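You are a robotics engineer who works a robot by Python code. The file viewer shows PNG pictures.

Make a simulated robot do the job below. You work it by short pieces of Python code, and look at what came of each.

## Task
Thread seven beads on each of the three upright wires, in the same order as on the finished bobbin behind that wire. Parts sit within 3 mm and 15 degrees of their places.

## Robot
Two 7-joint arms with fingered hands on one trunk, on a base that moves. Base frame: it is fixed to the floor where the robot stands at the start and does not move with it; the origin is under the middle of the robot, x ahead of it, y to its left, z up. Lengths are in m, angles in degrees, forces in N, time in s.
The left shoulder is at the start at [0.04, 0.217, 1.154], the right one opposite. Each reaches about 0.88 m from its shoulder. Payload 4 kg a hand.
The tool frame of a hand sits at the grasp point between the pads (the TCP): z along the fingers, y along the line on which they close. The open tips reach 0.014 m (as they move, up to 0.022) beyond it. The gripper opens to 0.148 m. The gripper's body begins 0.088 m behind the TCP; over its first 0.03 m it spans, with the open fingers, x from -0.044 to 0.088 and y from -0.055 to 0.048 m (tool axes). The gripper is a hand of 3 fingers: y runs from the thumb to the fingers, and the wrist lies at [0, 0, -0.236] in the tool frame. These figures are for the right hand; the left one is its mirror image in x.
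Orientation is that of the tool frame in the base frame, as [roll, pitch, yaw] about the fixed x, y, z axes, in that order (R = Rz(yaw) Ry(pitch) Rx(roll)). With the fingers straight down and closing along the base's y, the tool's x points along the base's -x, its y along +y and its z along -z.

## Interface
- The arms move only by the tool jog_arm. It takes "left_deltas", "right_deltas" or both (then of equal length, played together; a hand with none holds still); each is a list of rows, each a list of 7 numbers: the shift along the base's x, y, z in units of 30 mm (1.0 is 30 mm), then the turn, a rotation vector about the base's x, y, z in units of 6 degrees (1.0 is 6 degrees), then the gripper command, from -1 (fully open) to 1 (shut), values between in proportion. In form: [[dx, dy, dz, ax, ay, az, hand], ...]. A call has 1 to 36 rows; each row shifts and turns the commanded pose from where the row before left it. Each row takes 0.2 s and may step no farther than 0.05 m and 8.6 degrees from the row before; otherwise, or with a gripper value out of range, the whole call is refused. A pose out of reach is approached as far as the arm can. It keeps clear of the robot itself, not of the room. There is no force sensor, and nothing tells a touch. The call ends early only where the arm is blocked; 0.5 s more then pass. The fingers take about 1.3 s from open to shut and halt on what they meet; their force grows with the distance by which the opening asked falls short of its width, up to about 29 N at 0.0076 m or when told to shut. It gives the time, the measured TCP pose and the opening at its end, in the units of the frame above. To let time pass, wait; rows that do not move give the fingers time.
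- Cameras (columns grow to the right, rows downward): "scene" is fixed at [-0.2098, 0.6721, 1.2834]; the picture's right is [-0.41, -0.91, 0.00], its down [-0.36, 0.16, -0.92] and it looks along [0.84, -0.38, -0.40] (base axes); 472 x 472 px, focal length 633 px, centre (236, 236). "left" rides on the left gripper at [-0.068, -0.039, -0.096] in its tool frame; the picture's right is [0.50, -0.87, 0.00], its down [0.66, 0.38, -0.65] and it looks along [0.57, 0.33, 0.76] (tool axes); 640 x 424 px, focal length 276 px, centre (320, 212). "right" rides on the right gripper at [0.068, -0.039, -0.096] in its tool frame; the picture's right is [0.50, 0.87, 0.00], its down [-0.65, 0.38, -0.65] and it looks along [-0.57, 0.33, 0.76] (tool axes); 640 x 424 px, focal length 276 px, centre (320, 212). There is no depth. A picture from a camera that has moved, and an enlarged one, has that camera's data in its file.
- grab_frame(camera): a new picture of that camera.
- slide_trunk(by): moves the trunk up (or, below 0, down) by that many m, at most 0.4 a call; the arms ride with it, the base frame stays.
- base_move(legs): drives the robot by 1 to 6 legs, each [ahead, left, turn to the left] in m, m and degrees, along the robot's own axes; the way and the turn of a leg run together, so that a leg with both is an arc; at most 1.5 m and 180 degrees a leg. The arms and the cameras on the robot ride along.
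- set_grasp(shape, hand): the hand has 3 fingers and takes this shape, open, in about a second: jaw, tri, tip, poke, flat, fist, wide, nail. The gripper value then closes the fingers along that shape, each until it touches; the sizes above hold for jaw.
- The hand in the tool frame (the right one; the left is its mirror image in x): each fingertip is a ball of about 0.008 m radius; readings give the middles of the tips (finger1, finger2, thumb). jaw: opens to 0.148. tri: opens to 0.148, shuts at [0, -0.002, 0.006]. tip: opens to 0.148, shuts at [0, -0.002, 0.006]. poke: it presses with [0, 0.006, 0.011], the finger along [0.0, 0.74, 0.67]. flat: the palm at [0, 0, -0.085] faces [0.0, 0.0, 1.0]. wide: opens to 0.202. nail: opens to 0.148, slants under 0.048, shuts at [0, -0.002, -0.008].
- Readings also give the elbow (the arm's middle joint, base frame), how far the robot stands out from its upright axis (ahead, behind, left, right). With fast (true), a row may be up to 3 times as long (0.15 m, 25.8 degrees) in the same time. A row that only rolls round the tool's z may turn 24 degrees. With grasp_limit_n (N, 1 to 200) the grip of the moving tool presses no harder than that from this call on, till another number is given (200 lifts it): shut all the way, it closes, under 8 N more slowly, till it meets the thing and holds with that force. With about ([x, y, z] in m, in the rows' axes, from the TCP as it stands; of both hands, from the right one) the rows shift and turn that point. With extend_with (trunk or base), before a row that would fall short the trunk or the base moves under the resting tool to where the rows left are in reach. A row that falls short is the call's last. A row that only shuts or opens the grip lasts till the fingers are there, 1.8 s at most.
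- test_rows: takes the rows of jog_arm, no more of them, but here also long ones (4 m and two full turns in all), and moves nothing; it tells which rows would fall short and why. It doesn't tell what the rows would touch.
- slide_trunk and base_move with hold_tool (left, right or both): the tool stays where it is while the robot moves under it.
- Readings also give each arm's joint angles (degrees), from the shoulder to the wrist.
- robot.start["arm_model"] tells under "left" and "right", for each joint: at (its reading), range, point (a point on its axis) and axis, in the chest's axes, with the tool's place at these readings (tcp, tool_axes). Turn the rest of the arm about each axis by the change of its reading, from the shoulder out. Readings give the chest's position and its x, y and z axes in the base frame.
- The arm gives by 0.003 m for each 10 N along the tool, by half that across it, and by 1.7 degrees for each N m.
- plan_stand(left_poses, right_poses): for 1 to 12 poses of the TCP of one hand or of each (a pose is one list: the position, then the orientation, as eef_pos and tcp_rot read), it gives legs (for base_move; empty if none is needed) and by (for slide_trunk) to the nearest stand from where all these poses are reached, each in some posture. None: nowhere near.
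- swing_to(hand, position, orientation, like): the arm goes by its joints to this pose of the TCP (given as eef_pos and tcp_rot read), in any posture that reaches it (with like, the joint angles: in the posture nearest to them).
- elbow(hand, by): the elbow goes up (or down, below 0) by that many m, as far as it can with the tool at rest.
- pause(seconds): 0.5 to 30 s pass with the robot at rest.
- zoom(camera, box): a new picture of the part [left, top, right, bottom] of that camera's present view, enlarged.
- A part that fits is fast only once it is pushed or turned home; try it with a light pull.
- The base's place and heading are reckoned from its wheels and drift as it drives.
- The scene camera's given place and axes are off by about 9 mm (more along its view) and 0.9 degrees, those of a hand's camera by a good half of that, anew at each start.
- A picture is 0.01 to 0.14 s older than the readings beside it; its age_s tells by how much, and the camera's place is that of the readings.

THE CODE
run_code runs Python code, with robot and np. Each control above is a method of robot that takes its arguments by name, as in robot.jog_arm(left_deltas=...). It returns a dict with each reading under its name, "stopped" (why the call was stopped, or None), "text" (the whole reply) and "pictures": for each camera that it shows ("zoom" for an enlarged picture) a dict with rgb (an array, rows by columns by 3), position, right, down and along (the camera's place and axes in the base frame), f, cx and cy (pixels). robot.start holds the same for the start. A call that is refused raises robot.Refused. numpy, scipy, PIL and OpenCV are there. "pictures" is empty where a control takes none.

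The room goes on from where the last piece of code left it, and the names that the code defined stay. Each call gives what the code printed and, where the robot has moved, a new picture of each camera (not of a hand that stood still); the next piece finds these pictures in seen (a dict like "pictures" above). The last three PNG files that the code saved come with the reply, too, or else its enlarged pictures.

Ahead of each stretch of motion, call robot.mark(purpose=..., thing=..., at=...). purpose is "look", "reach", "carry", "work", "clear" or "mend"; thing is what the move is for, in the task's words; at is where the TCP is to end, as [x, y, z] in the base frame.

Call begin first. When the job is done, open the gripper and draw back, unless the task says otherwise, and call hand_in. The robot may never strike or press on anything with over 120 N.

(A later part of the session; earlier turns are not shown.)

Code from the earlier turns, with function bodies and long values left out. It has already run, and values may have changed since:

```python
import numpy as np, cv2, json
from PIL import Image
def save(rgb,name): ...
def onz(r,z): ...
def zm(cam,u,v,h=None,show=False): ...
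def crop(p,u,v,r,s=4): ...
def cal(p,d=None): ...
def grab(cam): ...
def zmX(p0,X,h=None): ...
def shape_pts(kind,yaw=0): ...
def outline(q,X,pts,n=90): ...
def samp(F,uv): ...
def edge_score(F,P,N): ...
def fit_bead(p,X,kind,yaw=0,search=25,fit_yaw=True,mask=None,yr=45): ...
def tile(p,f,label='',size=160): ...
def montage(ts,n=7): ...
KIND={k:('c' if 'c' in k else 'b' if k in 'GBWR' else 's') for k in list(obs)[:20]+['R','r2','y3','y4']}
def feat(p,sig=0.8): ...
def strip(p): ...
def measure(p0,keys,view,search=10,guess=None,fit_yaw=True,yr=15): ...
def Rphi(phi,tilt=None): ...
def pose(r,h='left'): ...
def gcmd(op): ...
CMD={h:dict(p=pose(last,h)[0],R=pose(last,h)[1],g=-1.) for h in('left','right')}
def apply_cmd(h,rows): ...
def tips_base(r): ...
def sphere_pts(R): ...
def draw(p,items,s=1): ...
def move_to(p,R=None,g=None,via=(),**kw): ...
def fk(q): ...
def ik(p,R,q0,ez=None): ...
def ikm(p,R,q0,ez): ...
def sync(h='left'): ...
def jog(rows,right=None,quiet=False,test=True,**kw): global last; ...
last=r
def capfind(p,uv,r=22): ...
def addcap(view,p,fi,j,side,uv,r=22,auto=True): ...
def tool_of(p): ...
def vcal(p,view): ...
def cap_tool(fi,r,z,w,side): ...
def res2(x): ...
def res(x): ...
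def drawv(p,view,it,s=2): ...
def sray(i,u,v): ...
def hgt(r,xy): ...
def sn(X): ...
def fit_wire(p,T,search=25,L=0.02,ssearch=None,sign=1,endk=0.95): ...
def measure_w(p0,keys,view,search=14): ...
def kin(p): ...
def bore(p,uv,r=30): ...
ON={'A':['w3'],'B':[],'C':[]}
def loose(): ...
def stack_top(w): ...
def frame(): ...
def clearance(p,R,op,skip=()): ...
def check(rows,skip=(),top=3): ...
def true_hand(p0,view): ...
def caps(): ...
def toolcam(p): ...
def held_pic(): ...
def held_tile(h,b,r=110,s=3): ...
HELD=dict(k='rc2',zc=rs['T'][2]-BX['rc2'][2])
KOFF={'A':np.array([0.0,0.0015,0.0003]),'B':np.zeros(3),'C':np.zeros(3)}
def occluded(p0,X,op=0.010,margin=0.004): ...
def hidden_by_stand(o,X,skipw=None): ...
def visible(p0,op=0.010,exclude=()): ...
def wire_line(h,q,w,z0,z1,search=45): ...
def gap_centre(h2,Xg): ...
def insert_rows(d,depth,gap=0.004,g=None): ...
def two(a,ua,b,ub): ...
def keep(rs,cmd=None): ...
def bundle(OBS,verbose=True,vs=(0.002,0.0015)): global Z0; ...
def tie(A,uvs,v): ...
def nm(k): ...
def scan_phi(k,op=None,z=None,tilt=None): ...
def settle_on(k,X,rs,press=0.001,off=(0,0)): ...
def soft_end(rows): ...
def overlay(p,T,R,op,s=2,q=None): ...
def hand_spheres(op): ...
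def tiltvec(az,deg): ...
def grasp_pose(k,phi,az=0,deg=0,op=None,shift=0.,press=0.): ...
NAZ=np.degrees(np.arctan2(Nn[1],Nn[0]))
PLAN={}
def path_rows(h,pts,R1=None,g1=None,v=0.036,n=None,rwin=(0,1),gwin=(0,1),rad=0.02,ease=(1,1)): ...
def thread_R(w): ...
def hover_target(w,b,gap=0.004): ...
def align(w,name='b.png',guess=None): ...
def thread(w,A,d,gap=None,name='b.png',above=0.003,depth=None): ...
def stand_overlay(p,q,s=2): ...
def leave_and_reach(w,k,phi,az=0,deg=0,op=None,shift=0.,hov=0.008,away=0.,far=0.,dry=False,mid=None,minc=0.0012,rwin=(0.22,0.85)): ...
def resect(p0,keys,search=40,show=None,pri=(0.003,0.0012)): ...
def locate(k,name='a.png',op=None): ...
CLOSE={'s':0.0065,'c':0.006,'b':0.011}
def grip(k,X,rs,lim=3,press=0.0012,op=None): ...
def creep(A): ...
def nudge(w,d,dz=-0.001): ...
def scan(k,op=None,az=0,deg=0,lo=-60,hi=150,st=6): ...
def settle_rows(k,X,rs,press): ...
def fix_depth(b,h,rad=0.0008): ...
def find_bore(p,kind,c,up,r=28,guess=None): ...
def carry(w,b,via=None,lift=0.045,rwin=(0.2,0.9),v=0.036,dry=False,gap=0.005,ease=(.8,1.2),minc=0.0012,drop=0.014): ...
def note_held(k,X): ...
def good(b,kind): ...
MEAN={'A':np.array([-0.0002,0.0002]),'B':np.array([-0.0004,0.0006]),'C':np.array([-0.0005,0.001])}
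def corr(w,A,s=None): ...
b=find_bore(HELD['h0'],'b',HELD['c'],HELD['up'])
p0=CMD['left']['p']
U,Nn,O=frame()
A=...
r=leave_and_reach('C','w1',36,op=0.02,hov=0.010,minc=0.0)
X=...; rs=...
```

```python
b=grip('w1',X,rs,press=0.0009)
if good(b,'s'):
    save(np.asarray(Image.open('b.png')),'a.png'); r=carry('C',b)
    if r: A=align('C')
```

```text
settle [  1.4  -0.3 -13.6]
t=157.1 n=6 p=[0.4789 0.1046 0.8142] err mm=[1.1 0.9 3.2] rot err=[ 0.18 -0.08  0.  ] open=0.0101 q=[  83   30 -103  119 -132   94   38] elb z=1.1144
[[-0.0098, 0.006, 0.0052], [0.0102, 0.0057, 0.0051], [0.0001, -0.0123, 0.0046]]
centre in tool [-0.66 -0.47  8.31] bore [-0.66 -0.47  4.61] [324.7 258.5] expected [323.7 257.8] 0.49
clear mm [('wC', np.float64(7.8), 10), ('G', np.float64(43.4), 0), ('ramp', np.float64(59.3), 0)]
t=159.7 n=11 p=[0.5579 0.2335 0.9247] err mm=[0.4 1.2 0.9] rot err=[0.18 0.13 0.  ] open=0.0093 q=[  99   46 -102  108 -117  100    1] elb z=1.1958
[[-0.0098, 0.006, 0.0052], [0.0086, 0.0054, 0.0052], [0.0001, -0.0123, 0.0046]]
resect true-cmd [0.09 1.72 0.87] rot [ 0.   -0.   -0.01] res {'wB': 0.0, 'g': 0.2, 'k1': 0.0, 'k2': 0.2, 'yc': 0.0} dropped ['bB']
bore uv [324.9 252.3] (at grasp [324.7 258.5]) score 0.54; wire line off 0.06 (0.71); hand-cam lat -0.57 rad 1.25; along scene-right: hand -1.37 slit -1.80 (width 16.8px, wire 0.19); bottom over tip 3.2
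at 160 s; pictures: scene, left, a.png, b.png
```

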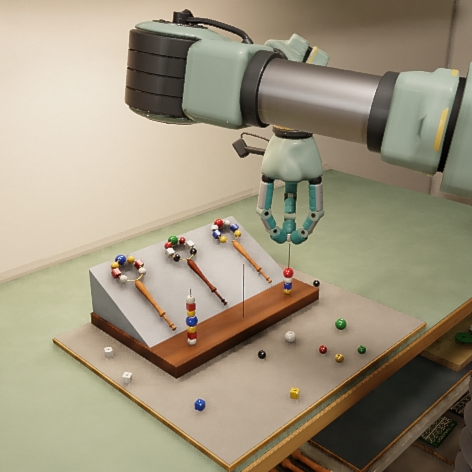

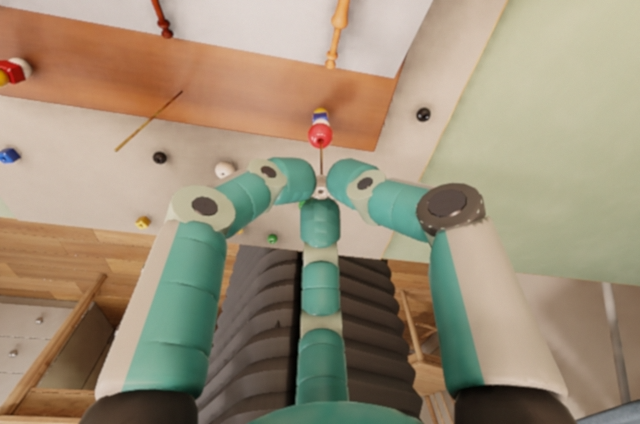

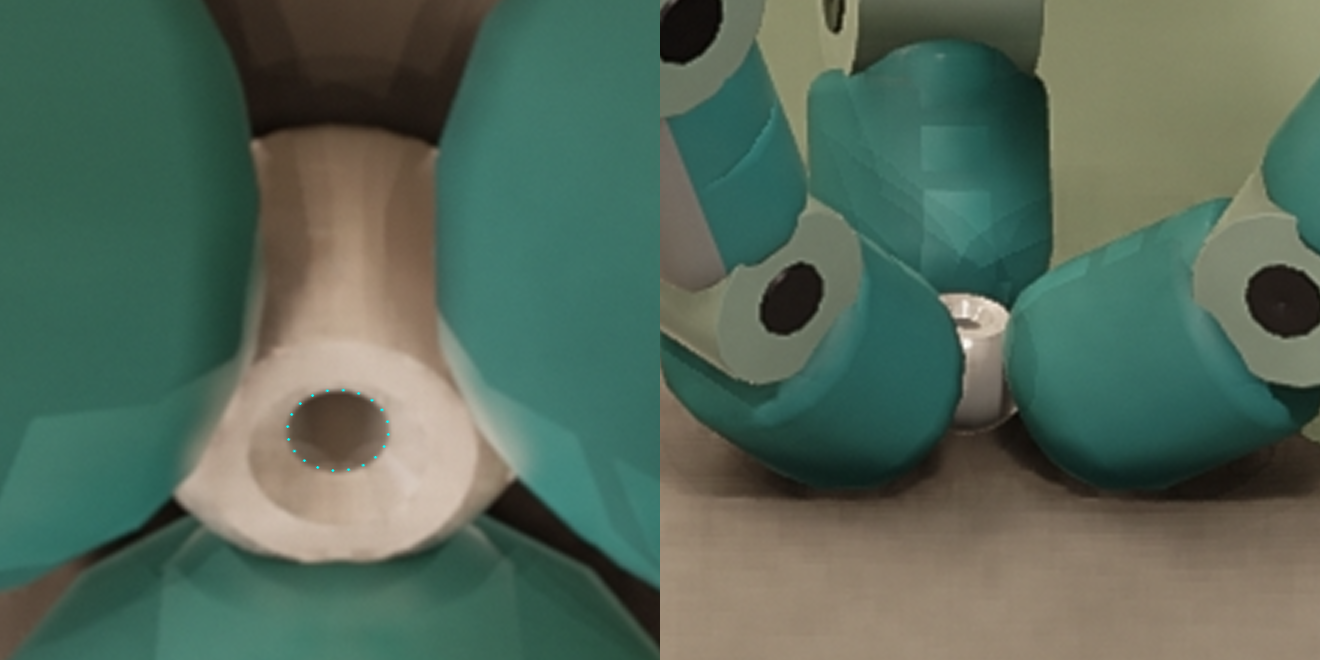

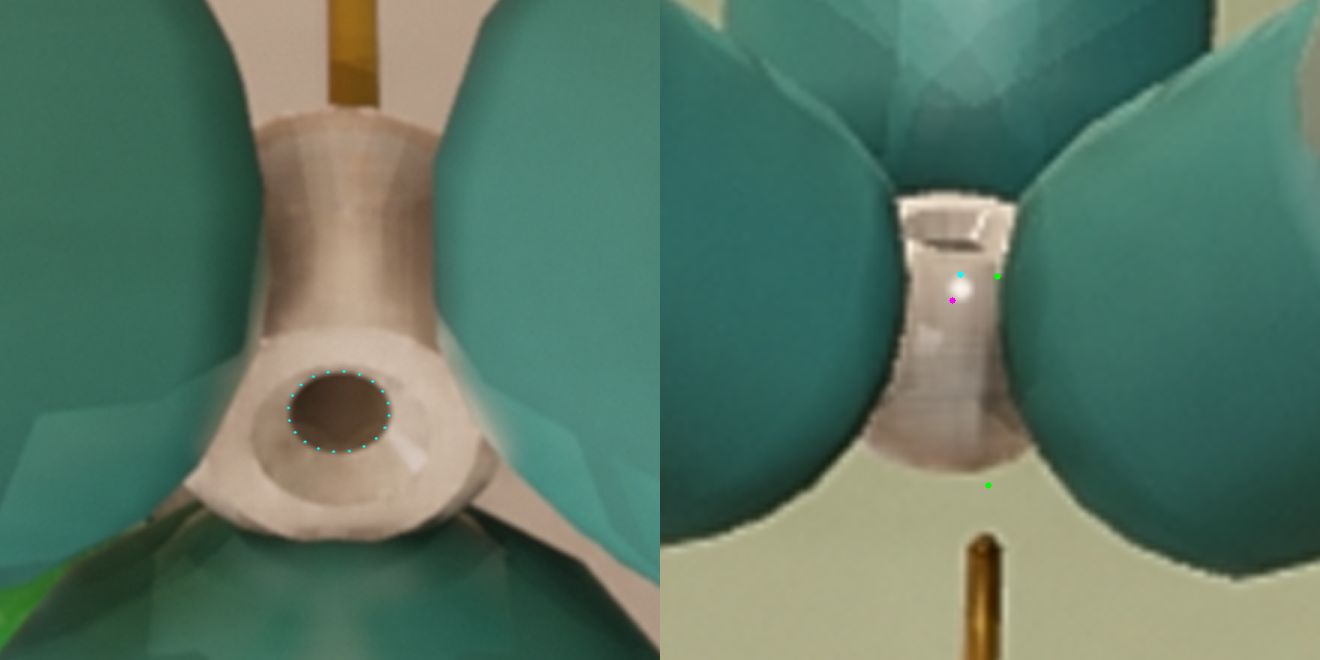

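```python
A['zb']+=0.0008
thread('C',A,corr('C',A,A['s2']))
```

```text
clear mm [('bobbins', np.float64(42.3), 7), ('base', np.float64(44.5), 7), ('wB', np.float64(51.6), 7)]
shift [-1.02 -1.1 ] depth 43.6
t=161.6 n=8 p=[0.5571 0.2317 0.8807] err mm=[0.7 0.5 0.5] rot err=[0.18 0.13 0.  ] open=0.0099 q=[  93   46 -103  107 -120   95    4] elb z=1.171
[[-0.0098, 0.006, 0.0052], [0.0086, 0.0054, 0.0052], [0.0001, -0.0123, 0.0046]]
at 162 s; pictures: scene, left, b.png
```

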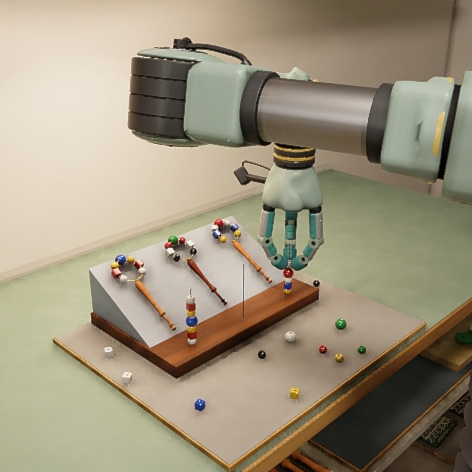

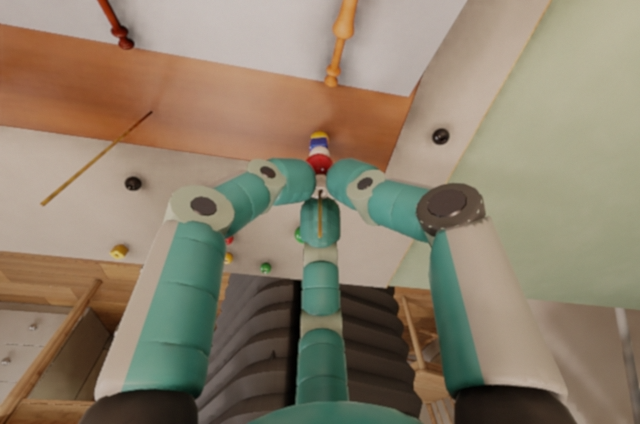

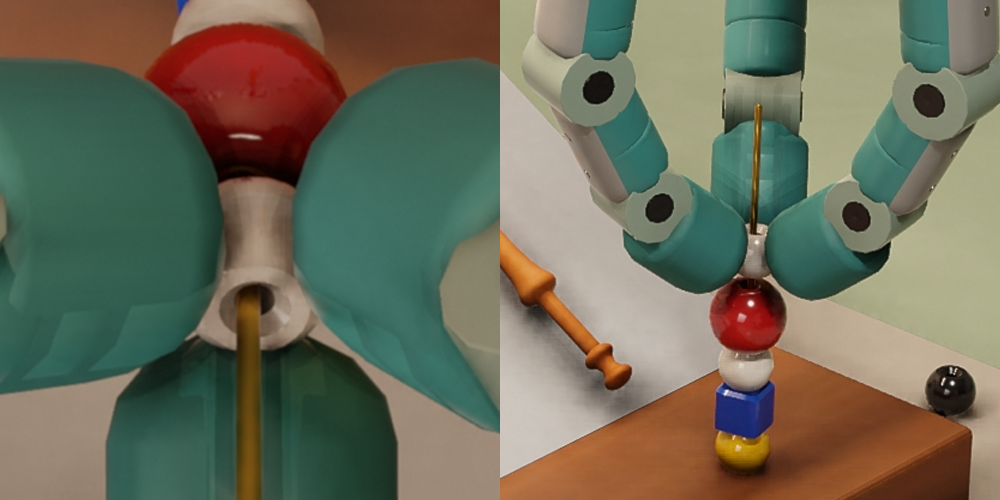

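```python
r=leave_and_reach('C','bc2',33,op=0.022,hov=0.010,minc=0.0)
if r: X,rs=locate('bc2')
```

```text
clear mm [('wC', np.float64(1.4), 0), ('wB', np.float64(24.4), 5), ('base', np.float64(35.9), 16)]
t=167.3 n=17 p=[0.3766 0.4513 0.8254] err mm=[-0.9  1.9  0.8] rot err=[-0.09  0.27 -0.1 ] open=0.0212 q=[  95   91 -116  125 -128   87  -16] elb z=1.1511
resect true-cmd [-0.24  2.34  1.32] rot [ 0.06 -0.02 -0.06] res {'g': 0.4, 'y1': 0.3, 'r1': 0.3, 'k2': 0.5, 'bc2': 0.4}  
bc2 bead - hand [  0.28  -2.34 -19.52] bead - model [ 0.03 -0.01  0.  ] yaw -55
at 167 s; pictures: scene, left, a.png
```

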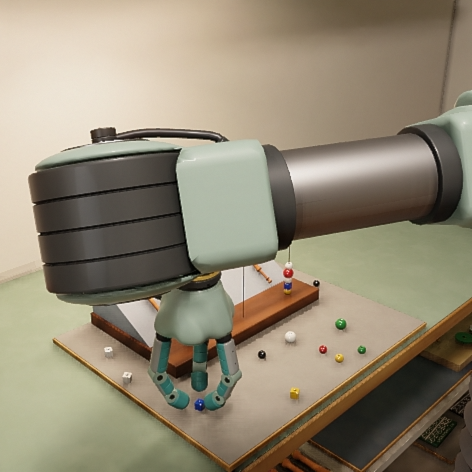

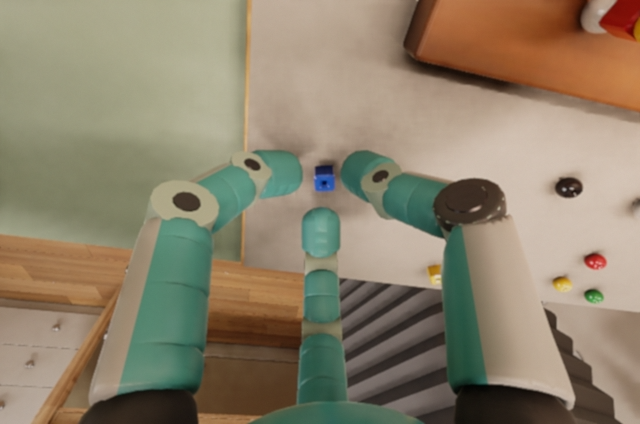

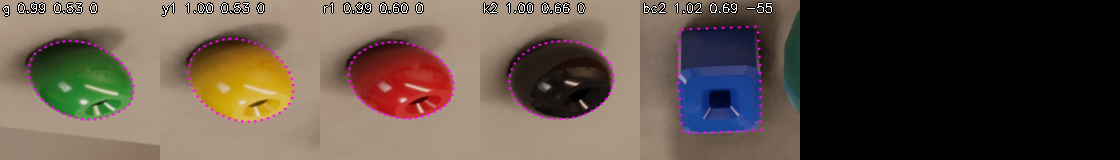

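```python
keep(rs); b=grip('bc2',X,rs,press=0.0004)
if good(b,'c'):
    save(np.asarray(Image.open('b.png')),'a.png'); r=carry('C',b,lift=0.06,v=0.04)
    if r: A=align('C')
```

```text
settle [  0.2  -1.6 -11.7]
t=169.4 n=5 p=[0.3762 0.4508 0.8144] err mm=[-1.5  3.1  1.6] rot err=[-0.09  0.27 -0.1 ] open=0.0101 q=[  93   90 -116  124 -128   84  -15] elb z=1.1508
[[-0.0103, 0.0062, 0.0061], [0.0125, 0.007, 0.006], [0.0001, -0.0122, 0.0058]]
resect true-cmd [-0.76  2.08  1.94] rot [ 0.03 -0.09  0.06] res {'g': 0.5, 'y1': 0.3, 'r1': 0.0, 'k2': 0.6}  
centre in tool [ 0.13 -0.73  8.42] bore [1.44 0.7  4.52] [325.2 282.8] expected [332.4 264.6] 0.53
CHECK THE GRIP
at 169 s; pictures: scene, left, b.png
```

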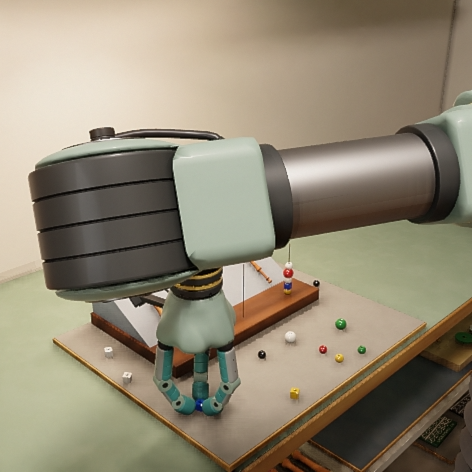

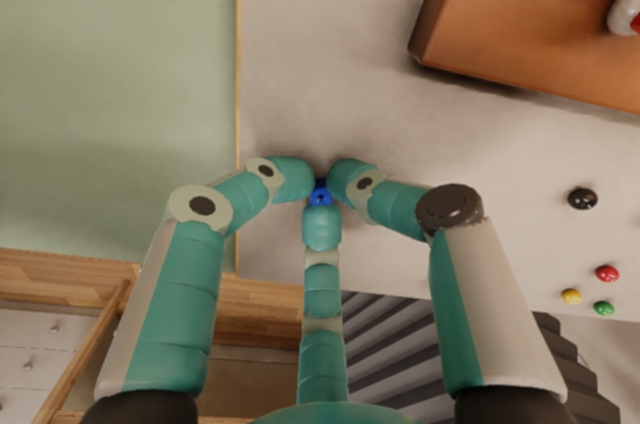

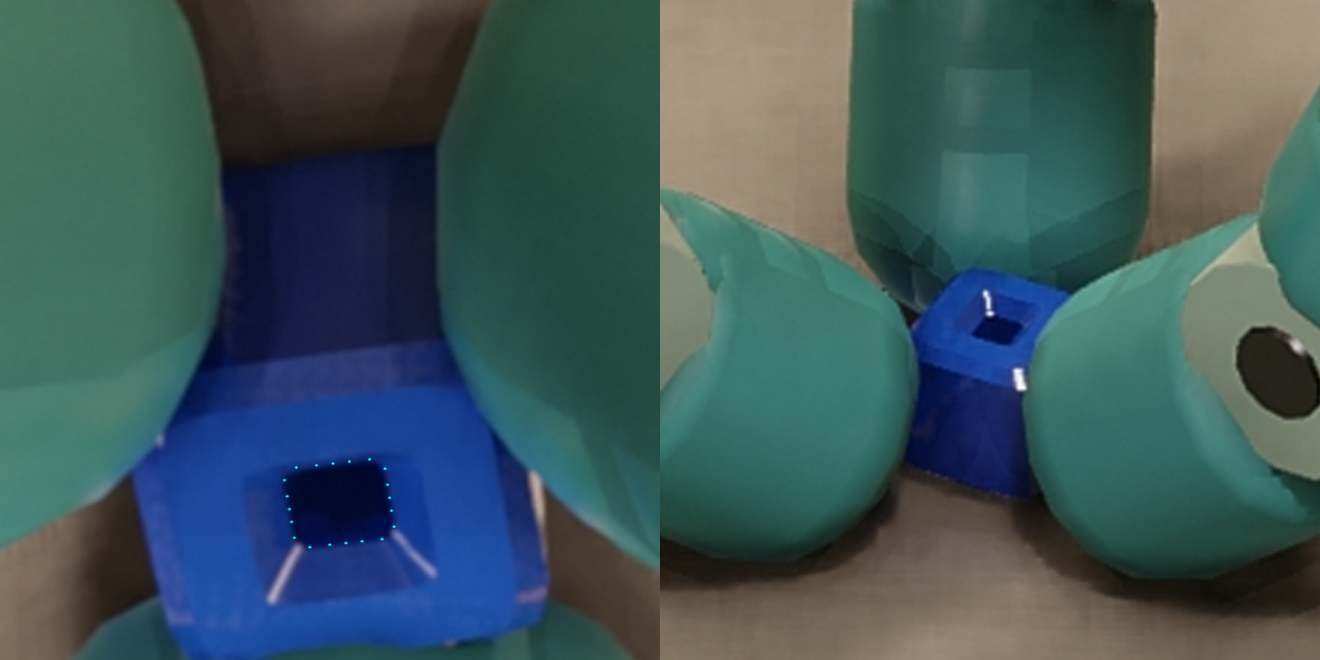

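```python
HELD['c']=np.array([0.0012,0.0006,0.0081]); b=find_bore(HELD['h0'],'c',HELD['c'],HELD['up']); HELD['b0']=b
r=carry('C',b,lift=0.06,v=0.04)
if r: A=align('C')
```

```text
clear mm [('wC', np.float64(6.9), 14), ('wB', np.float64(24.6), 8), ('base', np.float64(35.4), 0)]
t=173.3 n=15 p=[0.5586 0.2329 0.9253] err mm=[-0.7 -0.6  1.5] rot err=[-0.22  0.01 -0.1 ] open=0.0096 q=[  97   46  -99  107 -118  102    0] elb z=1.1834
[[-0.0127, 0.0063, 0.006], [0.0116, 0.0066, 0.0064], [0.0001, -0.0122, 0.0058]]
resect true-cmd [-0.8  -0.43  0.47] rot [-0.09 -0.04 -0.03] res {'wB': 0.3, 'g': 0.1, 'k1': 0.0, 'k2': 0.7, 'yc': 0.4} dropped ['bB']
bore uv [320.8 273. ] (at grasp [325.1 283. ]) score 0.54; wire line off -0.05 (0.64); hand-cam lat 0.57 rad 0.37; along scene-right: hand -0.05 slit -3.93 (width 5.0px, wire 0.19); bottom over tip 3.7
at 173 s; pictures: scene, left, b.png
```

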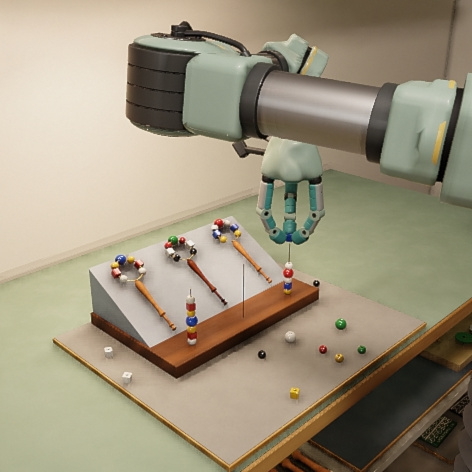

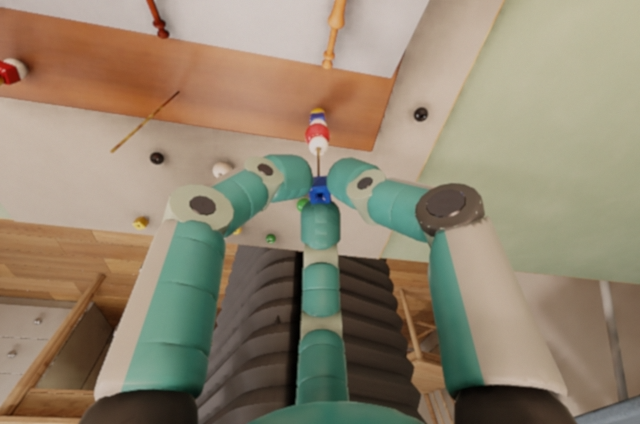

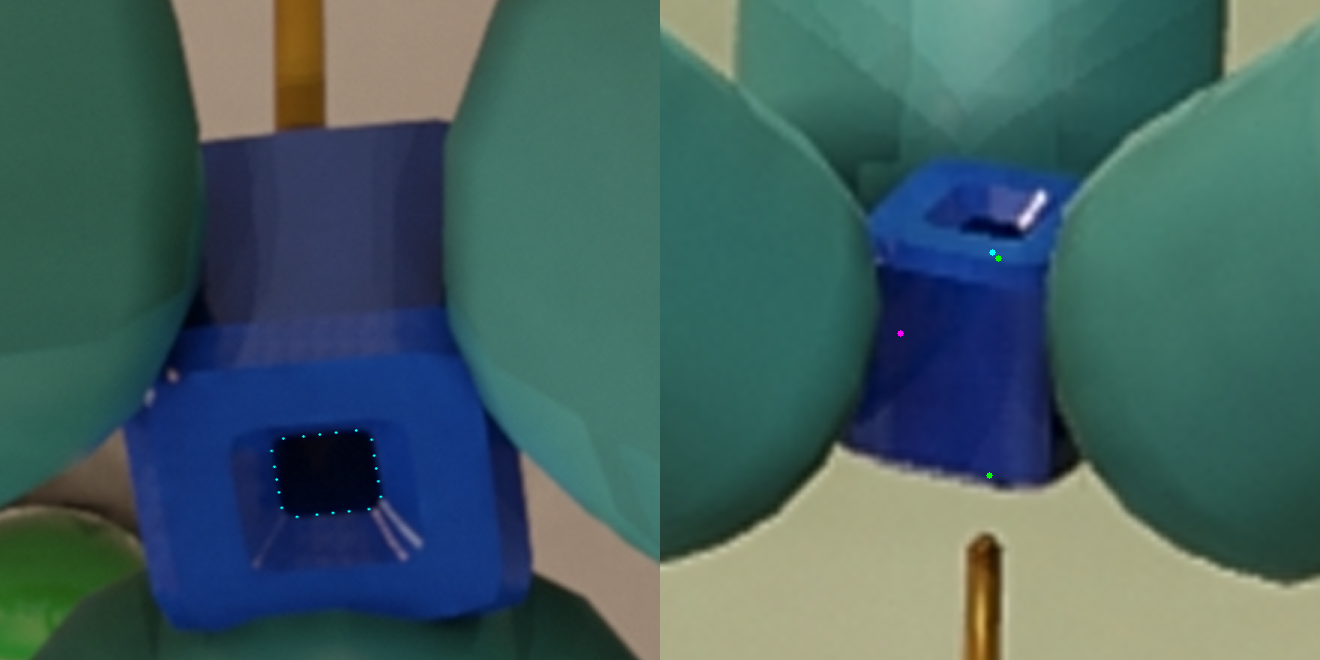

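```python
A['zb']+=0.0005
thread('C',A,corr('C',A,A['s_px'](994,225)))
```

```text
clear mm [('bobbins', np.float64(47.3), 7), ('base', np.float64(54.0), 7), ('wB', np.float64(54.2), 7)]
shift [-0.85 -0.04] depth 34.1
t=175.3 n=8 p=[0.5582 0.2341 0.8893] err mm=[-0.3  0.7 -0.4] rot err=[-0.22  0.01 -0.1 ] open=0.01 q=[  93   46 -100  107 -120   99    2] elb z=1.1643
[[-0.0105, 0.0065, 0.006], [0.011, 0.006, 0.0051], [0.0001, -0.0122, 0.0058]]
at 175 s; pictures: scene, left, b.png
```

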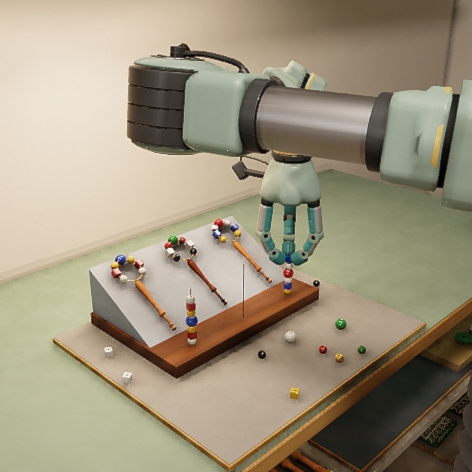

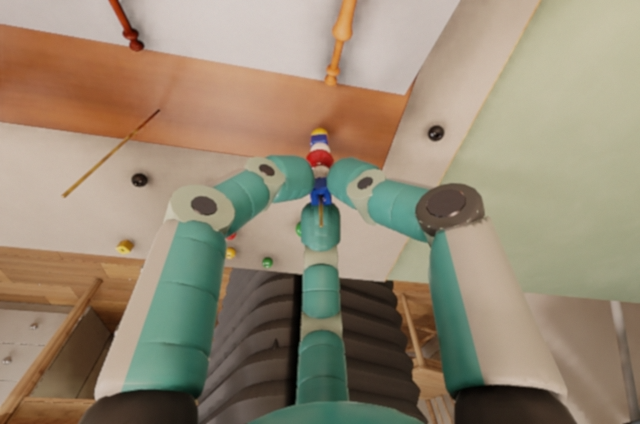

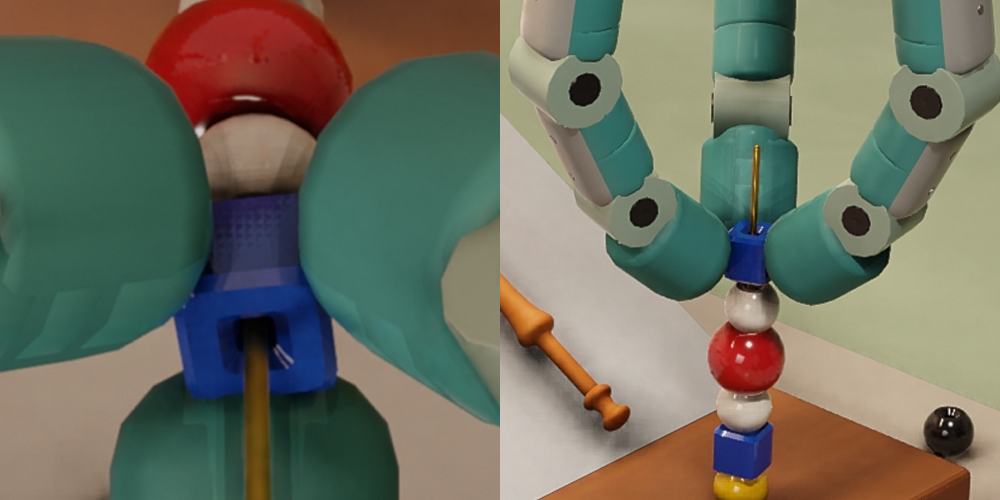

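```python
r=leave_and_reach('C','y1',22,op=0.019,hov=0.011,minc=0.0)
if r: X,rs=locate('y1')
```

```text
clear mm [('wC', np.float64(3.0), 0), ('r1', np.float64(12.5), 11), ('g', np.float64(17.2), 11)]
t=179.4 n=12 p=[0.395  0.2411 0.8267] err mm=[ 0.9 -0.7  1.1] rot err=[ 0.06  0.08 -0.1 ] open=0.0187 q=[  85   58 -106  140 -136   95   18] elb z=1.123
resect true-cmd [-0.52  0.34  1.55] rot [-0.01  0.03 -0.06] res {'G': 0.1, 'r1': 0.6, 'yc': 0.6, 'y1': 0.7}  
y1 bead - hand [  0.57  -0.38 -20.95] bead - model [ 0.05 -0.05  0.  ] yaw 0
at 179 s; pictures: scene, left, a.png
```

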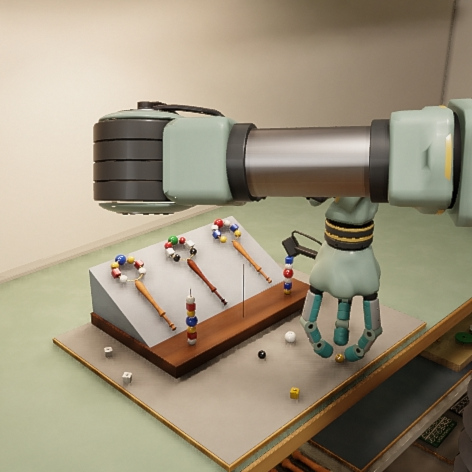

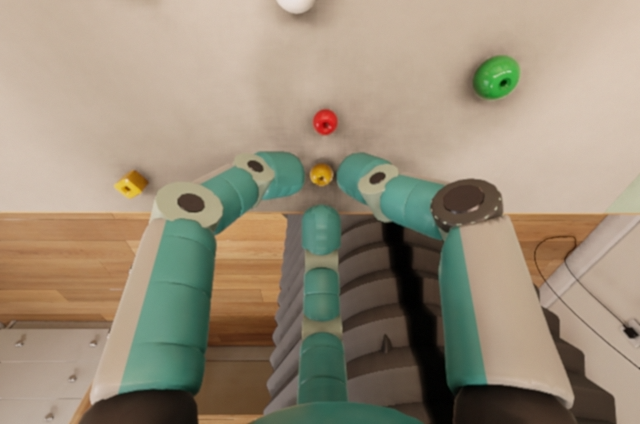

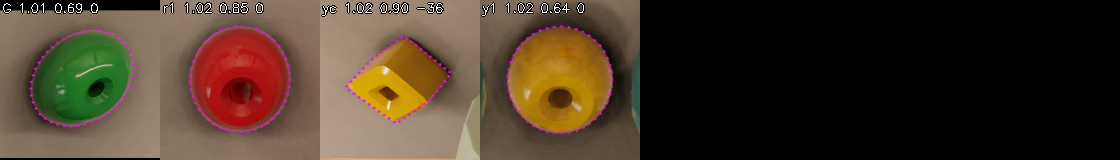

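```python
keep(rs); b=grip('y1',X,rs)
if good(b,'s'):
    save(np.asarray(Image.open('b.png')),'a.png'); r=carry('C',b)
    if r: A=align('C')
```

```text
settle [  0.4  -0.3 -13.8]
t=181.2 n=6 p=[0.396  0.2413 0.8136] err mm=[ 1.5 -0.2  1.8] rot err=[ 0.   0.  -0.1] open=0.0111 q=[  83   57 -107  139 -138   94   19] elb z=1.1178
[[-0.01, 0.0057, 0.0052], [0.0105, 0.0057, 0.0049], [-0.0003, -0.012, 0.0055]]
resect true-cmd [ 0.43 -0.32  1.62] rot [0.01 0.02 0.01] res {'G': 0.4, 'r1': 0.7, 'yc': 0.3}  
centre in tool [-0.2  -1.28  7.85] bore [-0.2  -1.28  4.15] [336.4 261.8] expected [323.7 257.8] 0.48
clear mm [('wC', np.float64(7.9), 10), ('r1', np.float64(8.2), 0), ('g', np.float64(15.1), 0)]
t=183.8 n=11 p=[0.5564 0.2354 0.9235] err mm=[-0.6  2.3  0.2] rot err=[0.18 0.13 0.1 ] open=0.0103 q=[  97   47  -99  108 -118  103    0] elb z=1.1852
[[-0.0086, 0.0059, 0.0053], [0.0103, 0.0048, 0.0046], [-0.0003, -0.012, 0.0055]]
resect true-cmd [-0.95  1.7   1.49] rot [-0.05  0.02  0.04] res {'wB': 0.2, 'g': 0.2, 'k1': 0.4, 'k2': 0.4, 'yc': 0.2} dropped ['bB']
bore uv [340.2 255.8] (at grasp [336.4 261.8]) score 0.54; wire line off 0.09 (0.71); hand-cam lat -0.86 rad 0.37; along scene-right: hand -0.72 slit -1.14 (width 16.8px, wire 0.19); bottom over tip 3.9
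at 184 s; pictures: scene, left, a.png, b.png
```

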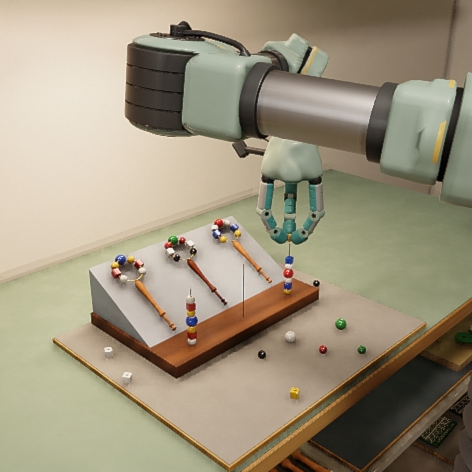

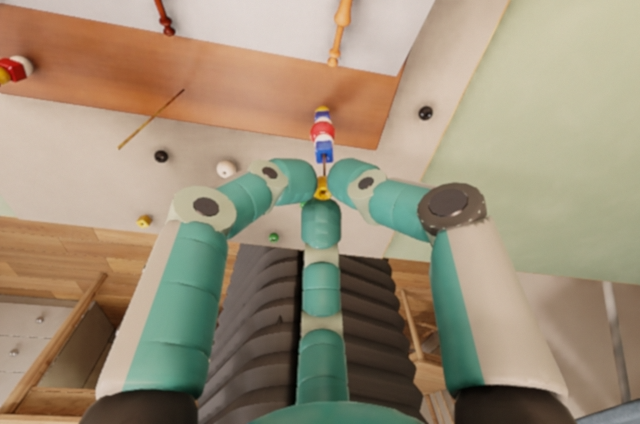

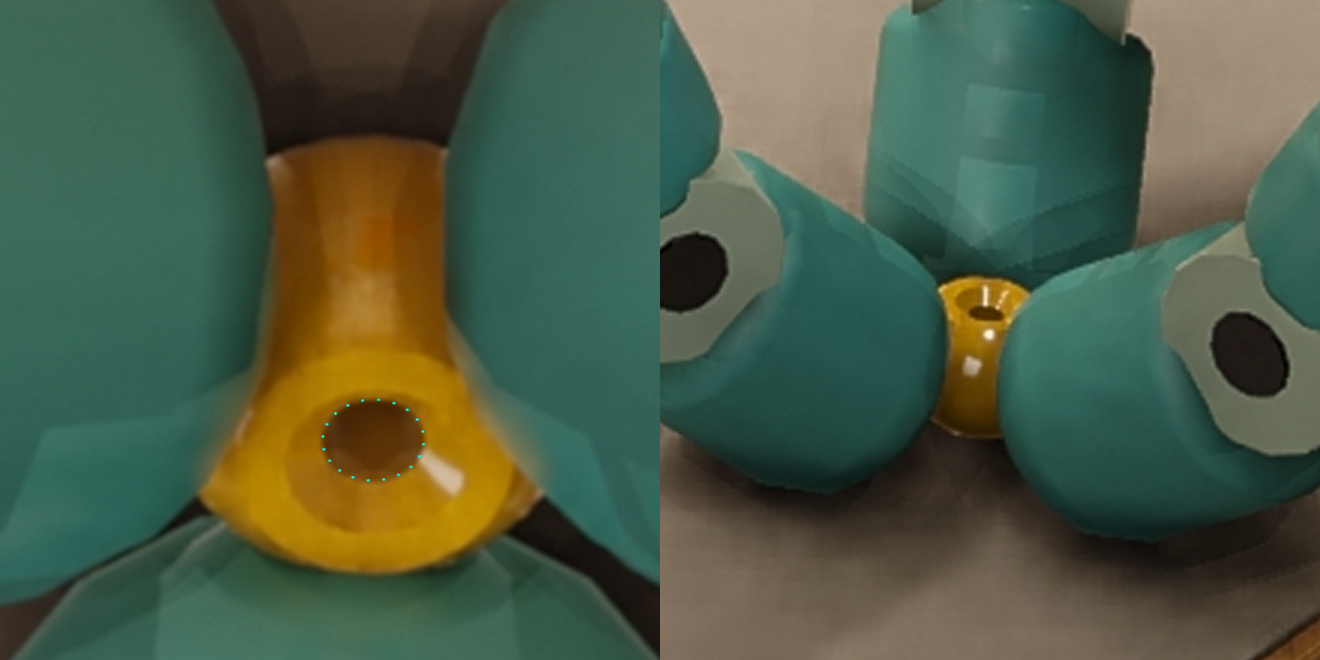

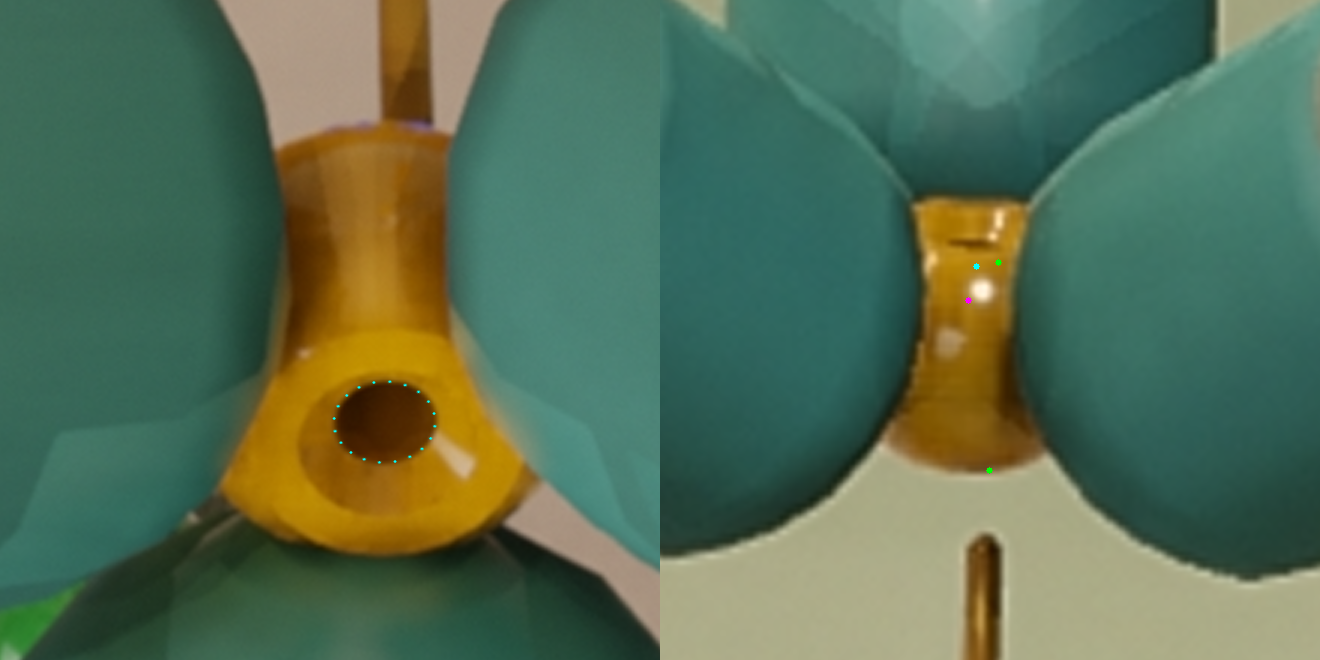

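```python
thread('C',A,corr('C',A))
```

```text
clear mm [('bobbins', np.float64(56.5), 6), ('wB', np.float64(57.9), 6), ('base', np.float64(63.8), 6)]
shift [-0.25 -0.81] depth 23.8
t=185.6 n=7 p=[0.5564 0.2338 0.899 ] err mm=[-0.3  1.5 -0.5] rot err=[0.23 0.21 0.1 ] open=0.0103 q=[  94   46  -99  108 -120  100    1] elb z=1.1719
[[-0.0086, 0.0059, 0.0053], [0.0103, 0.0048, 0.0046], [-0.0003, -0.012, 0.0055]]
at 186 s; pictures: scene, left, b.png
```

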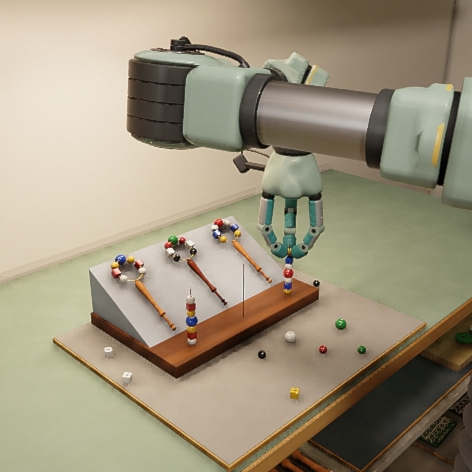

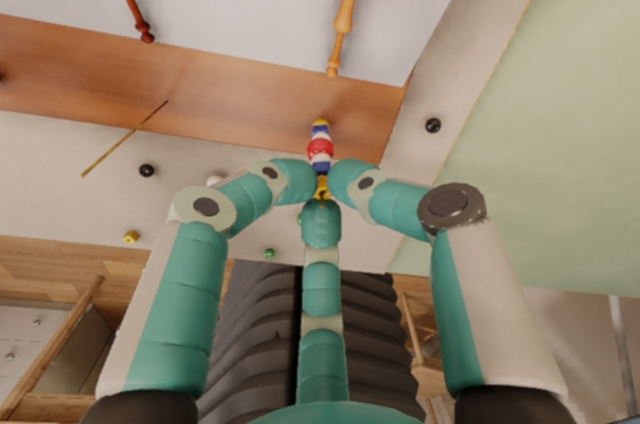

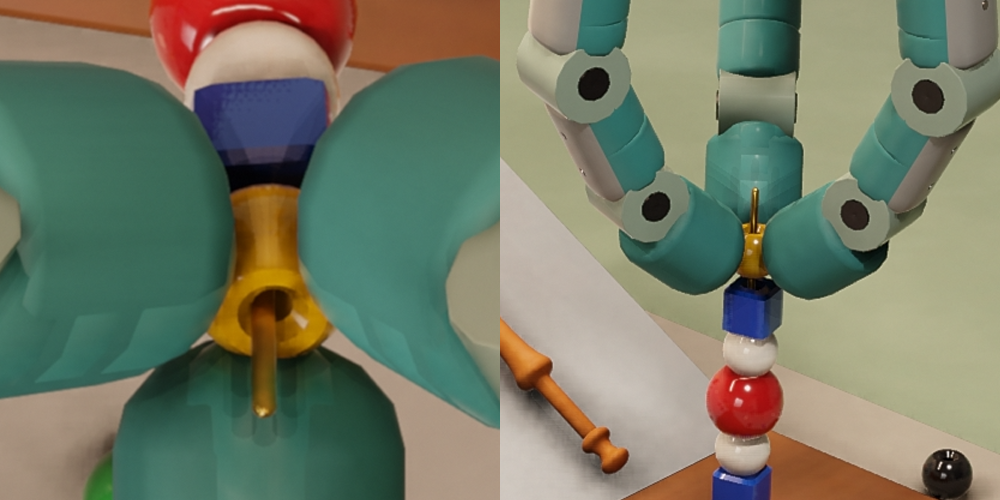

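```python
ON['C'].append('y1'); scan('k1',0.019,lo=-30,hi=50); ON['C'].pop()
r=leave_and_reach('C','k1',8,NAZ-90,0,op=0.019,hov=0.011,far=0.006,minc=0.0)
if r: X,rs=locate('k1')
```

```text
k1 -30:base -2 | -24:base -0 | -18:base 2 | -12:base 5 | -6:base 6 | 0:base 3 | 6:base 0 | 12:base -2 | 18:base -4 | 24:base -5 | 30:base -6 | 36:base -7 | 42:base -7 | 48:base -7
clear mm [('wC', np.float64(2.1), 0), ('base', np.float64(5.1), 8), ('ramp', np.float64(9.1), 8)]
t=189.2 n=9 p=[0.5941 0.1586 0.8263] err mm=[-0.8  0.4  0.7] rot err=[0.02 0.14 0.3 ] open=0.0179 q=[  87   32 -102   95 -121   91  -15] elb z=1.1297
resect true-cmd [-0.73  1.33  1.62] rot [ 0.03 -0.04 -0.06] res {'G': 1.2, 'g': 0.5, 'k2': 0.9, 'k1': 0.4}  
k1 bead - hand [  0.76  -1.34 -21.02] bead - model [ 0.04 -0.02  0.  ] yaw 0
at 189 s; pictures: scene, left, a.png
```

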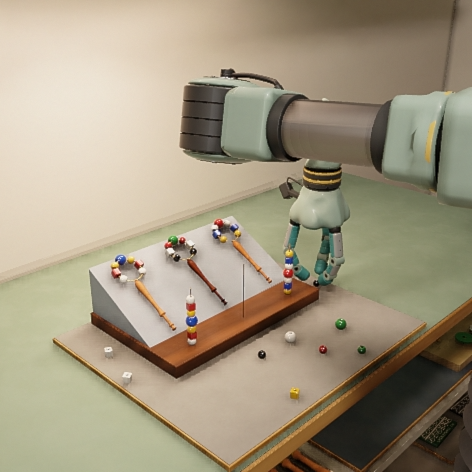

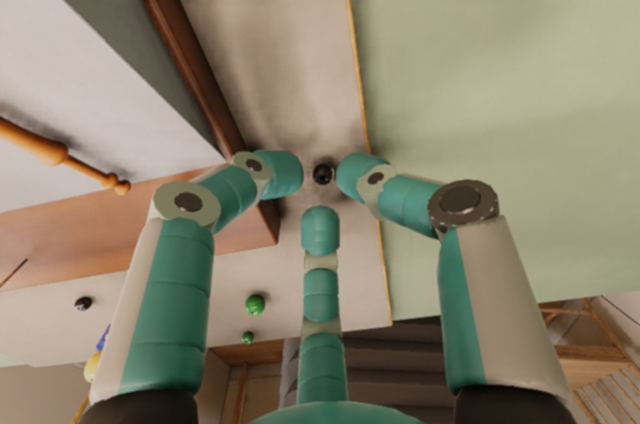

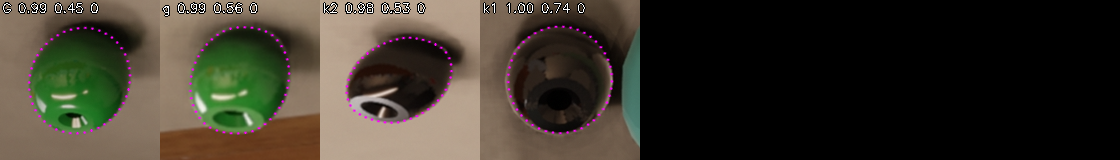

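```python
def grip(k,X,rs,lim=3,press=0.0012,op=None,dphi=0):
    PLAN['phi']+=dphi; rows=settle_rows(k,X,rs,press)
    for r_,f in zip(rows,(.45,.45,.1)): r_[5]=dphi*f/6
    robot.mark(purpose='reach',thing=nm(k),at=(CMD['left']['p']+np.sum(rows,0)[:3]*0.03).tolist())
    jog(rows+[[0,0,0,0,0,0,rows[-1][6]],[0,0,0,0,0,0,gcmd(op or CLOSE[KIND[k]])]],grasp_limit_n=lim); print(last['left_fingertips'])
    return note_held(k,X)
keep(rs); b=grip('k1',X,rs,dphi=-10)
h=HELD['h0']; save((np.clip(crop(h,322,225,110,3).astype(float)/90,0,1)**0.7*255),'a.png')
```

```text
settle [  0.5  -0.9 -13.8]
t=191.0 n=6 p=[0.595  0.157  0.8146] err mm=[-0.4 -0.3  2.9] rot err=[-0. -0.  0.] open=0.009 q=[  86   32 -104   94 -121   89  -24] elb z=1.1264
[[-0.0107, 0.0063, 0.005], [0.0097, 0.0059, 0.0046], [-0.0005, -0.011, 0.0051]]
resect true-cmd [-0.78  0.32  2.64] rot [ 0.15 -0.08 -0.33] res {'bB': 1.0, 'G': 1.4, 'g': 1.0, 'r1': 1.8}  
centre in tool [-0.98  0.11  7.83] bore [-0.98  0.11  4.13] [316.4 262.3] expected [323.7 257.8] 0.55
at 191 s; pictures: scene, left, b.png, a.png
```

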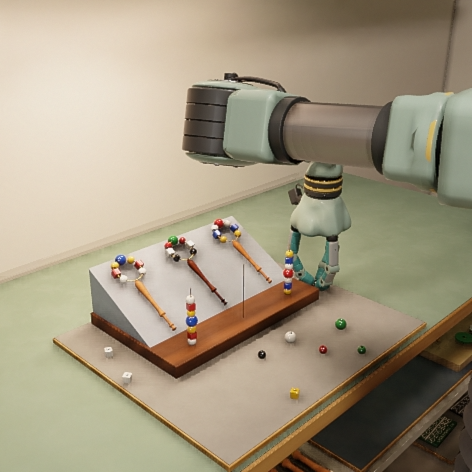

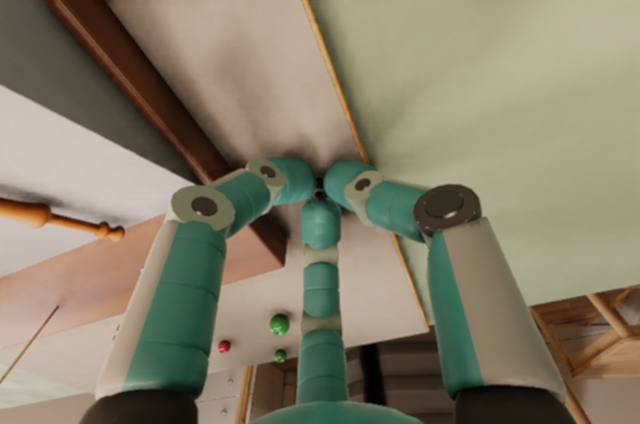

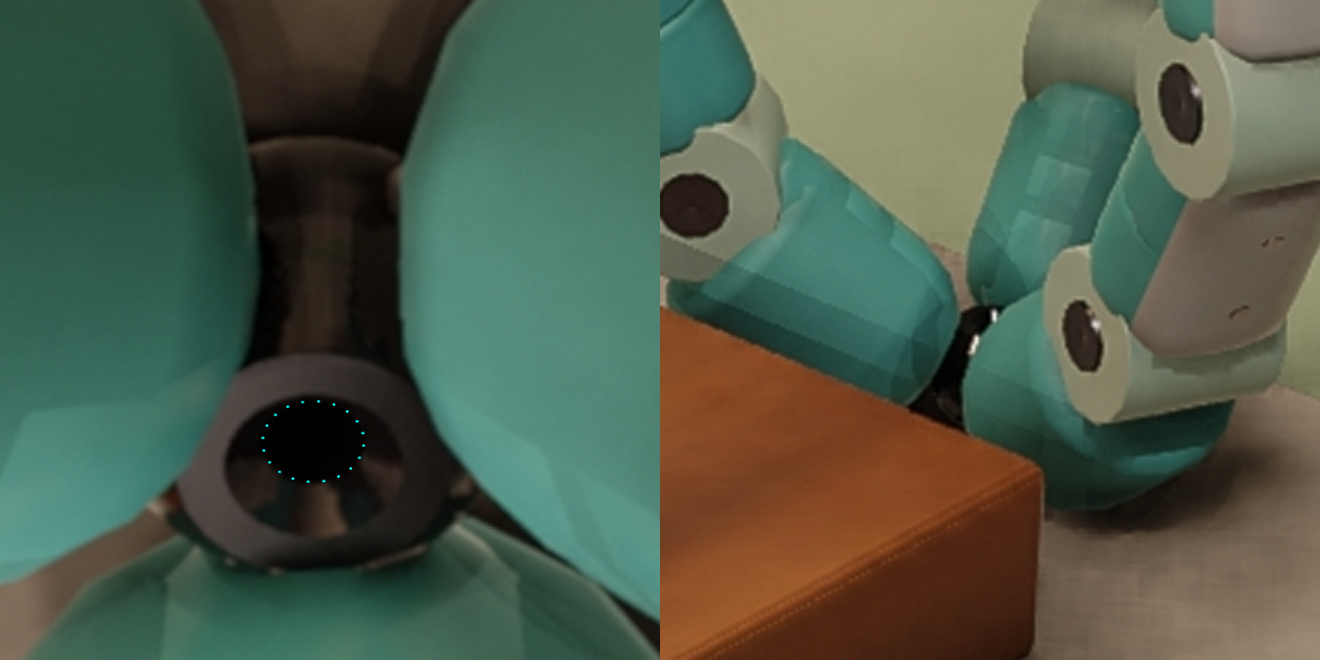

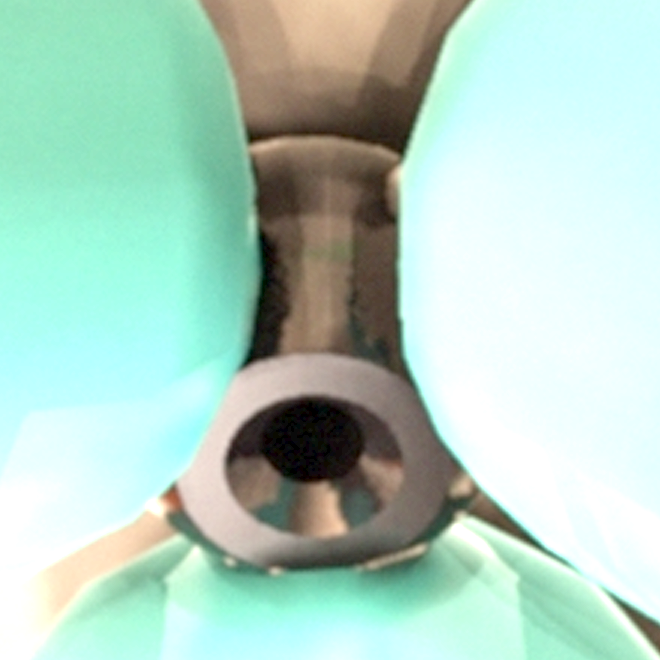

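```python
p0=CMD['left']['p']
r=carry('B',b,via=[p0+np.r_[-U*0.003,0.132]],rwin=(0.3,0.9),v=0.04)
if r: A=align('B')
```

```text
clear mm [('base', np.float64(7.2), 0), ('wB', np.float64(7.5), 12), ('ramp', np.float64(10.2), 0)]
t=194.2 n=13 p=[0.5217 0.3278 0.9237] err mm=[ 0.7  3.  -0.1] rot err=[-0.09  0.04 -0.1 ] open=0.0092 q=[ 100   61 -102  113 -119  103   -6] elb z=1.1845
[[-0.01, 0.0068, 0.0059], [0.0097, 0.0059, 0.0046], [-0.0005, -0.011, 0.0051]]
resect true-cmd [-0.93  1.23 -0.88] rot [-0.04 -0.01  0.05] res {'wA': 0.2, 'bB': 0.4}  
bore uv [316.4 258.8] (at grasp [316.4 262.3]) score 0.55; wire line off 0.04 (0.71); hand-cam lat -0.84 rad -0.21; along scene-right: hand -0.22 slit -0.30 (width 17.1px, wire 0.23); bottom over tip 2.7
at 194 s; pictures: scene, left, b.png
```

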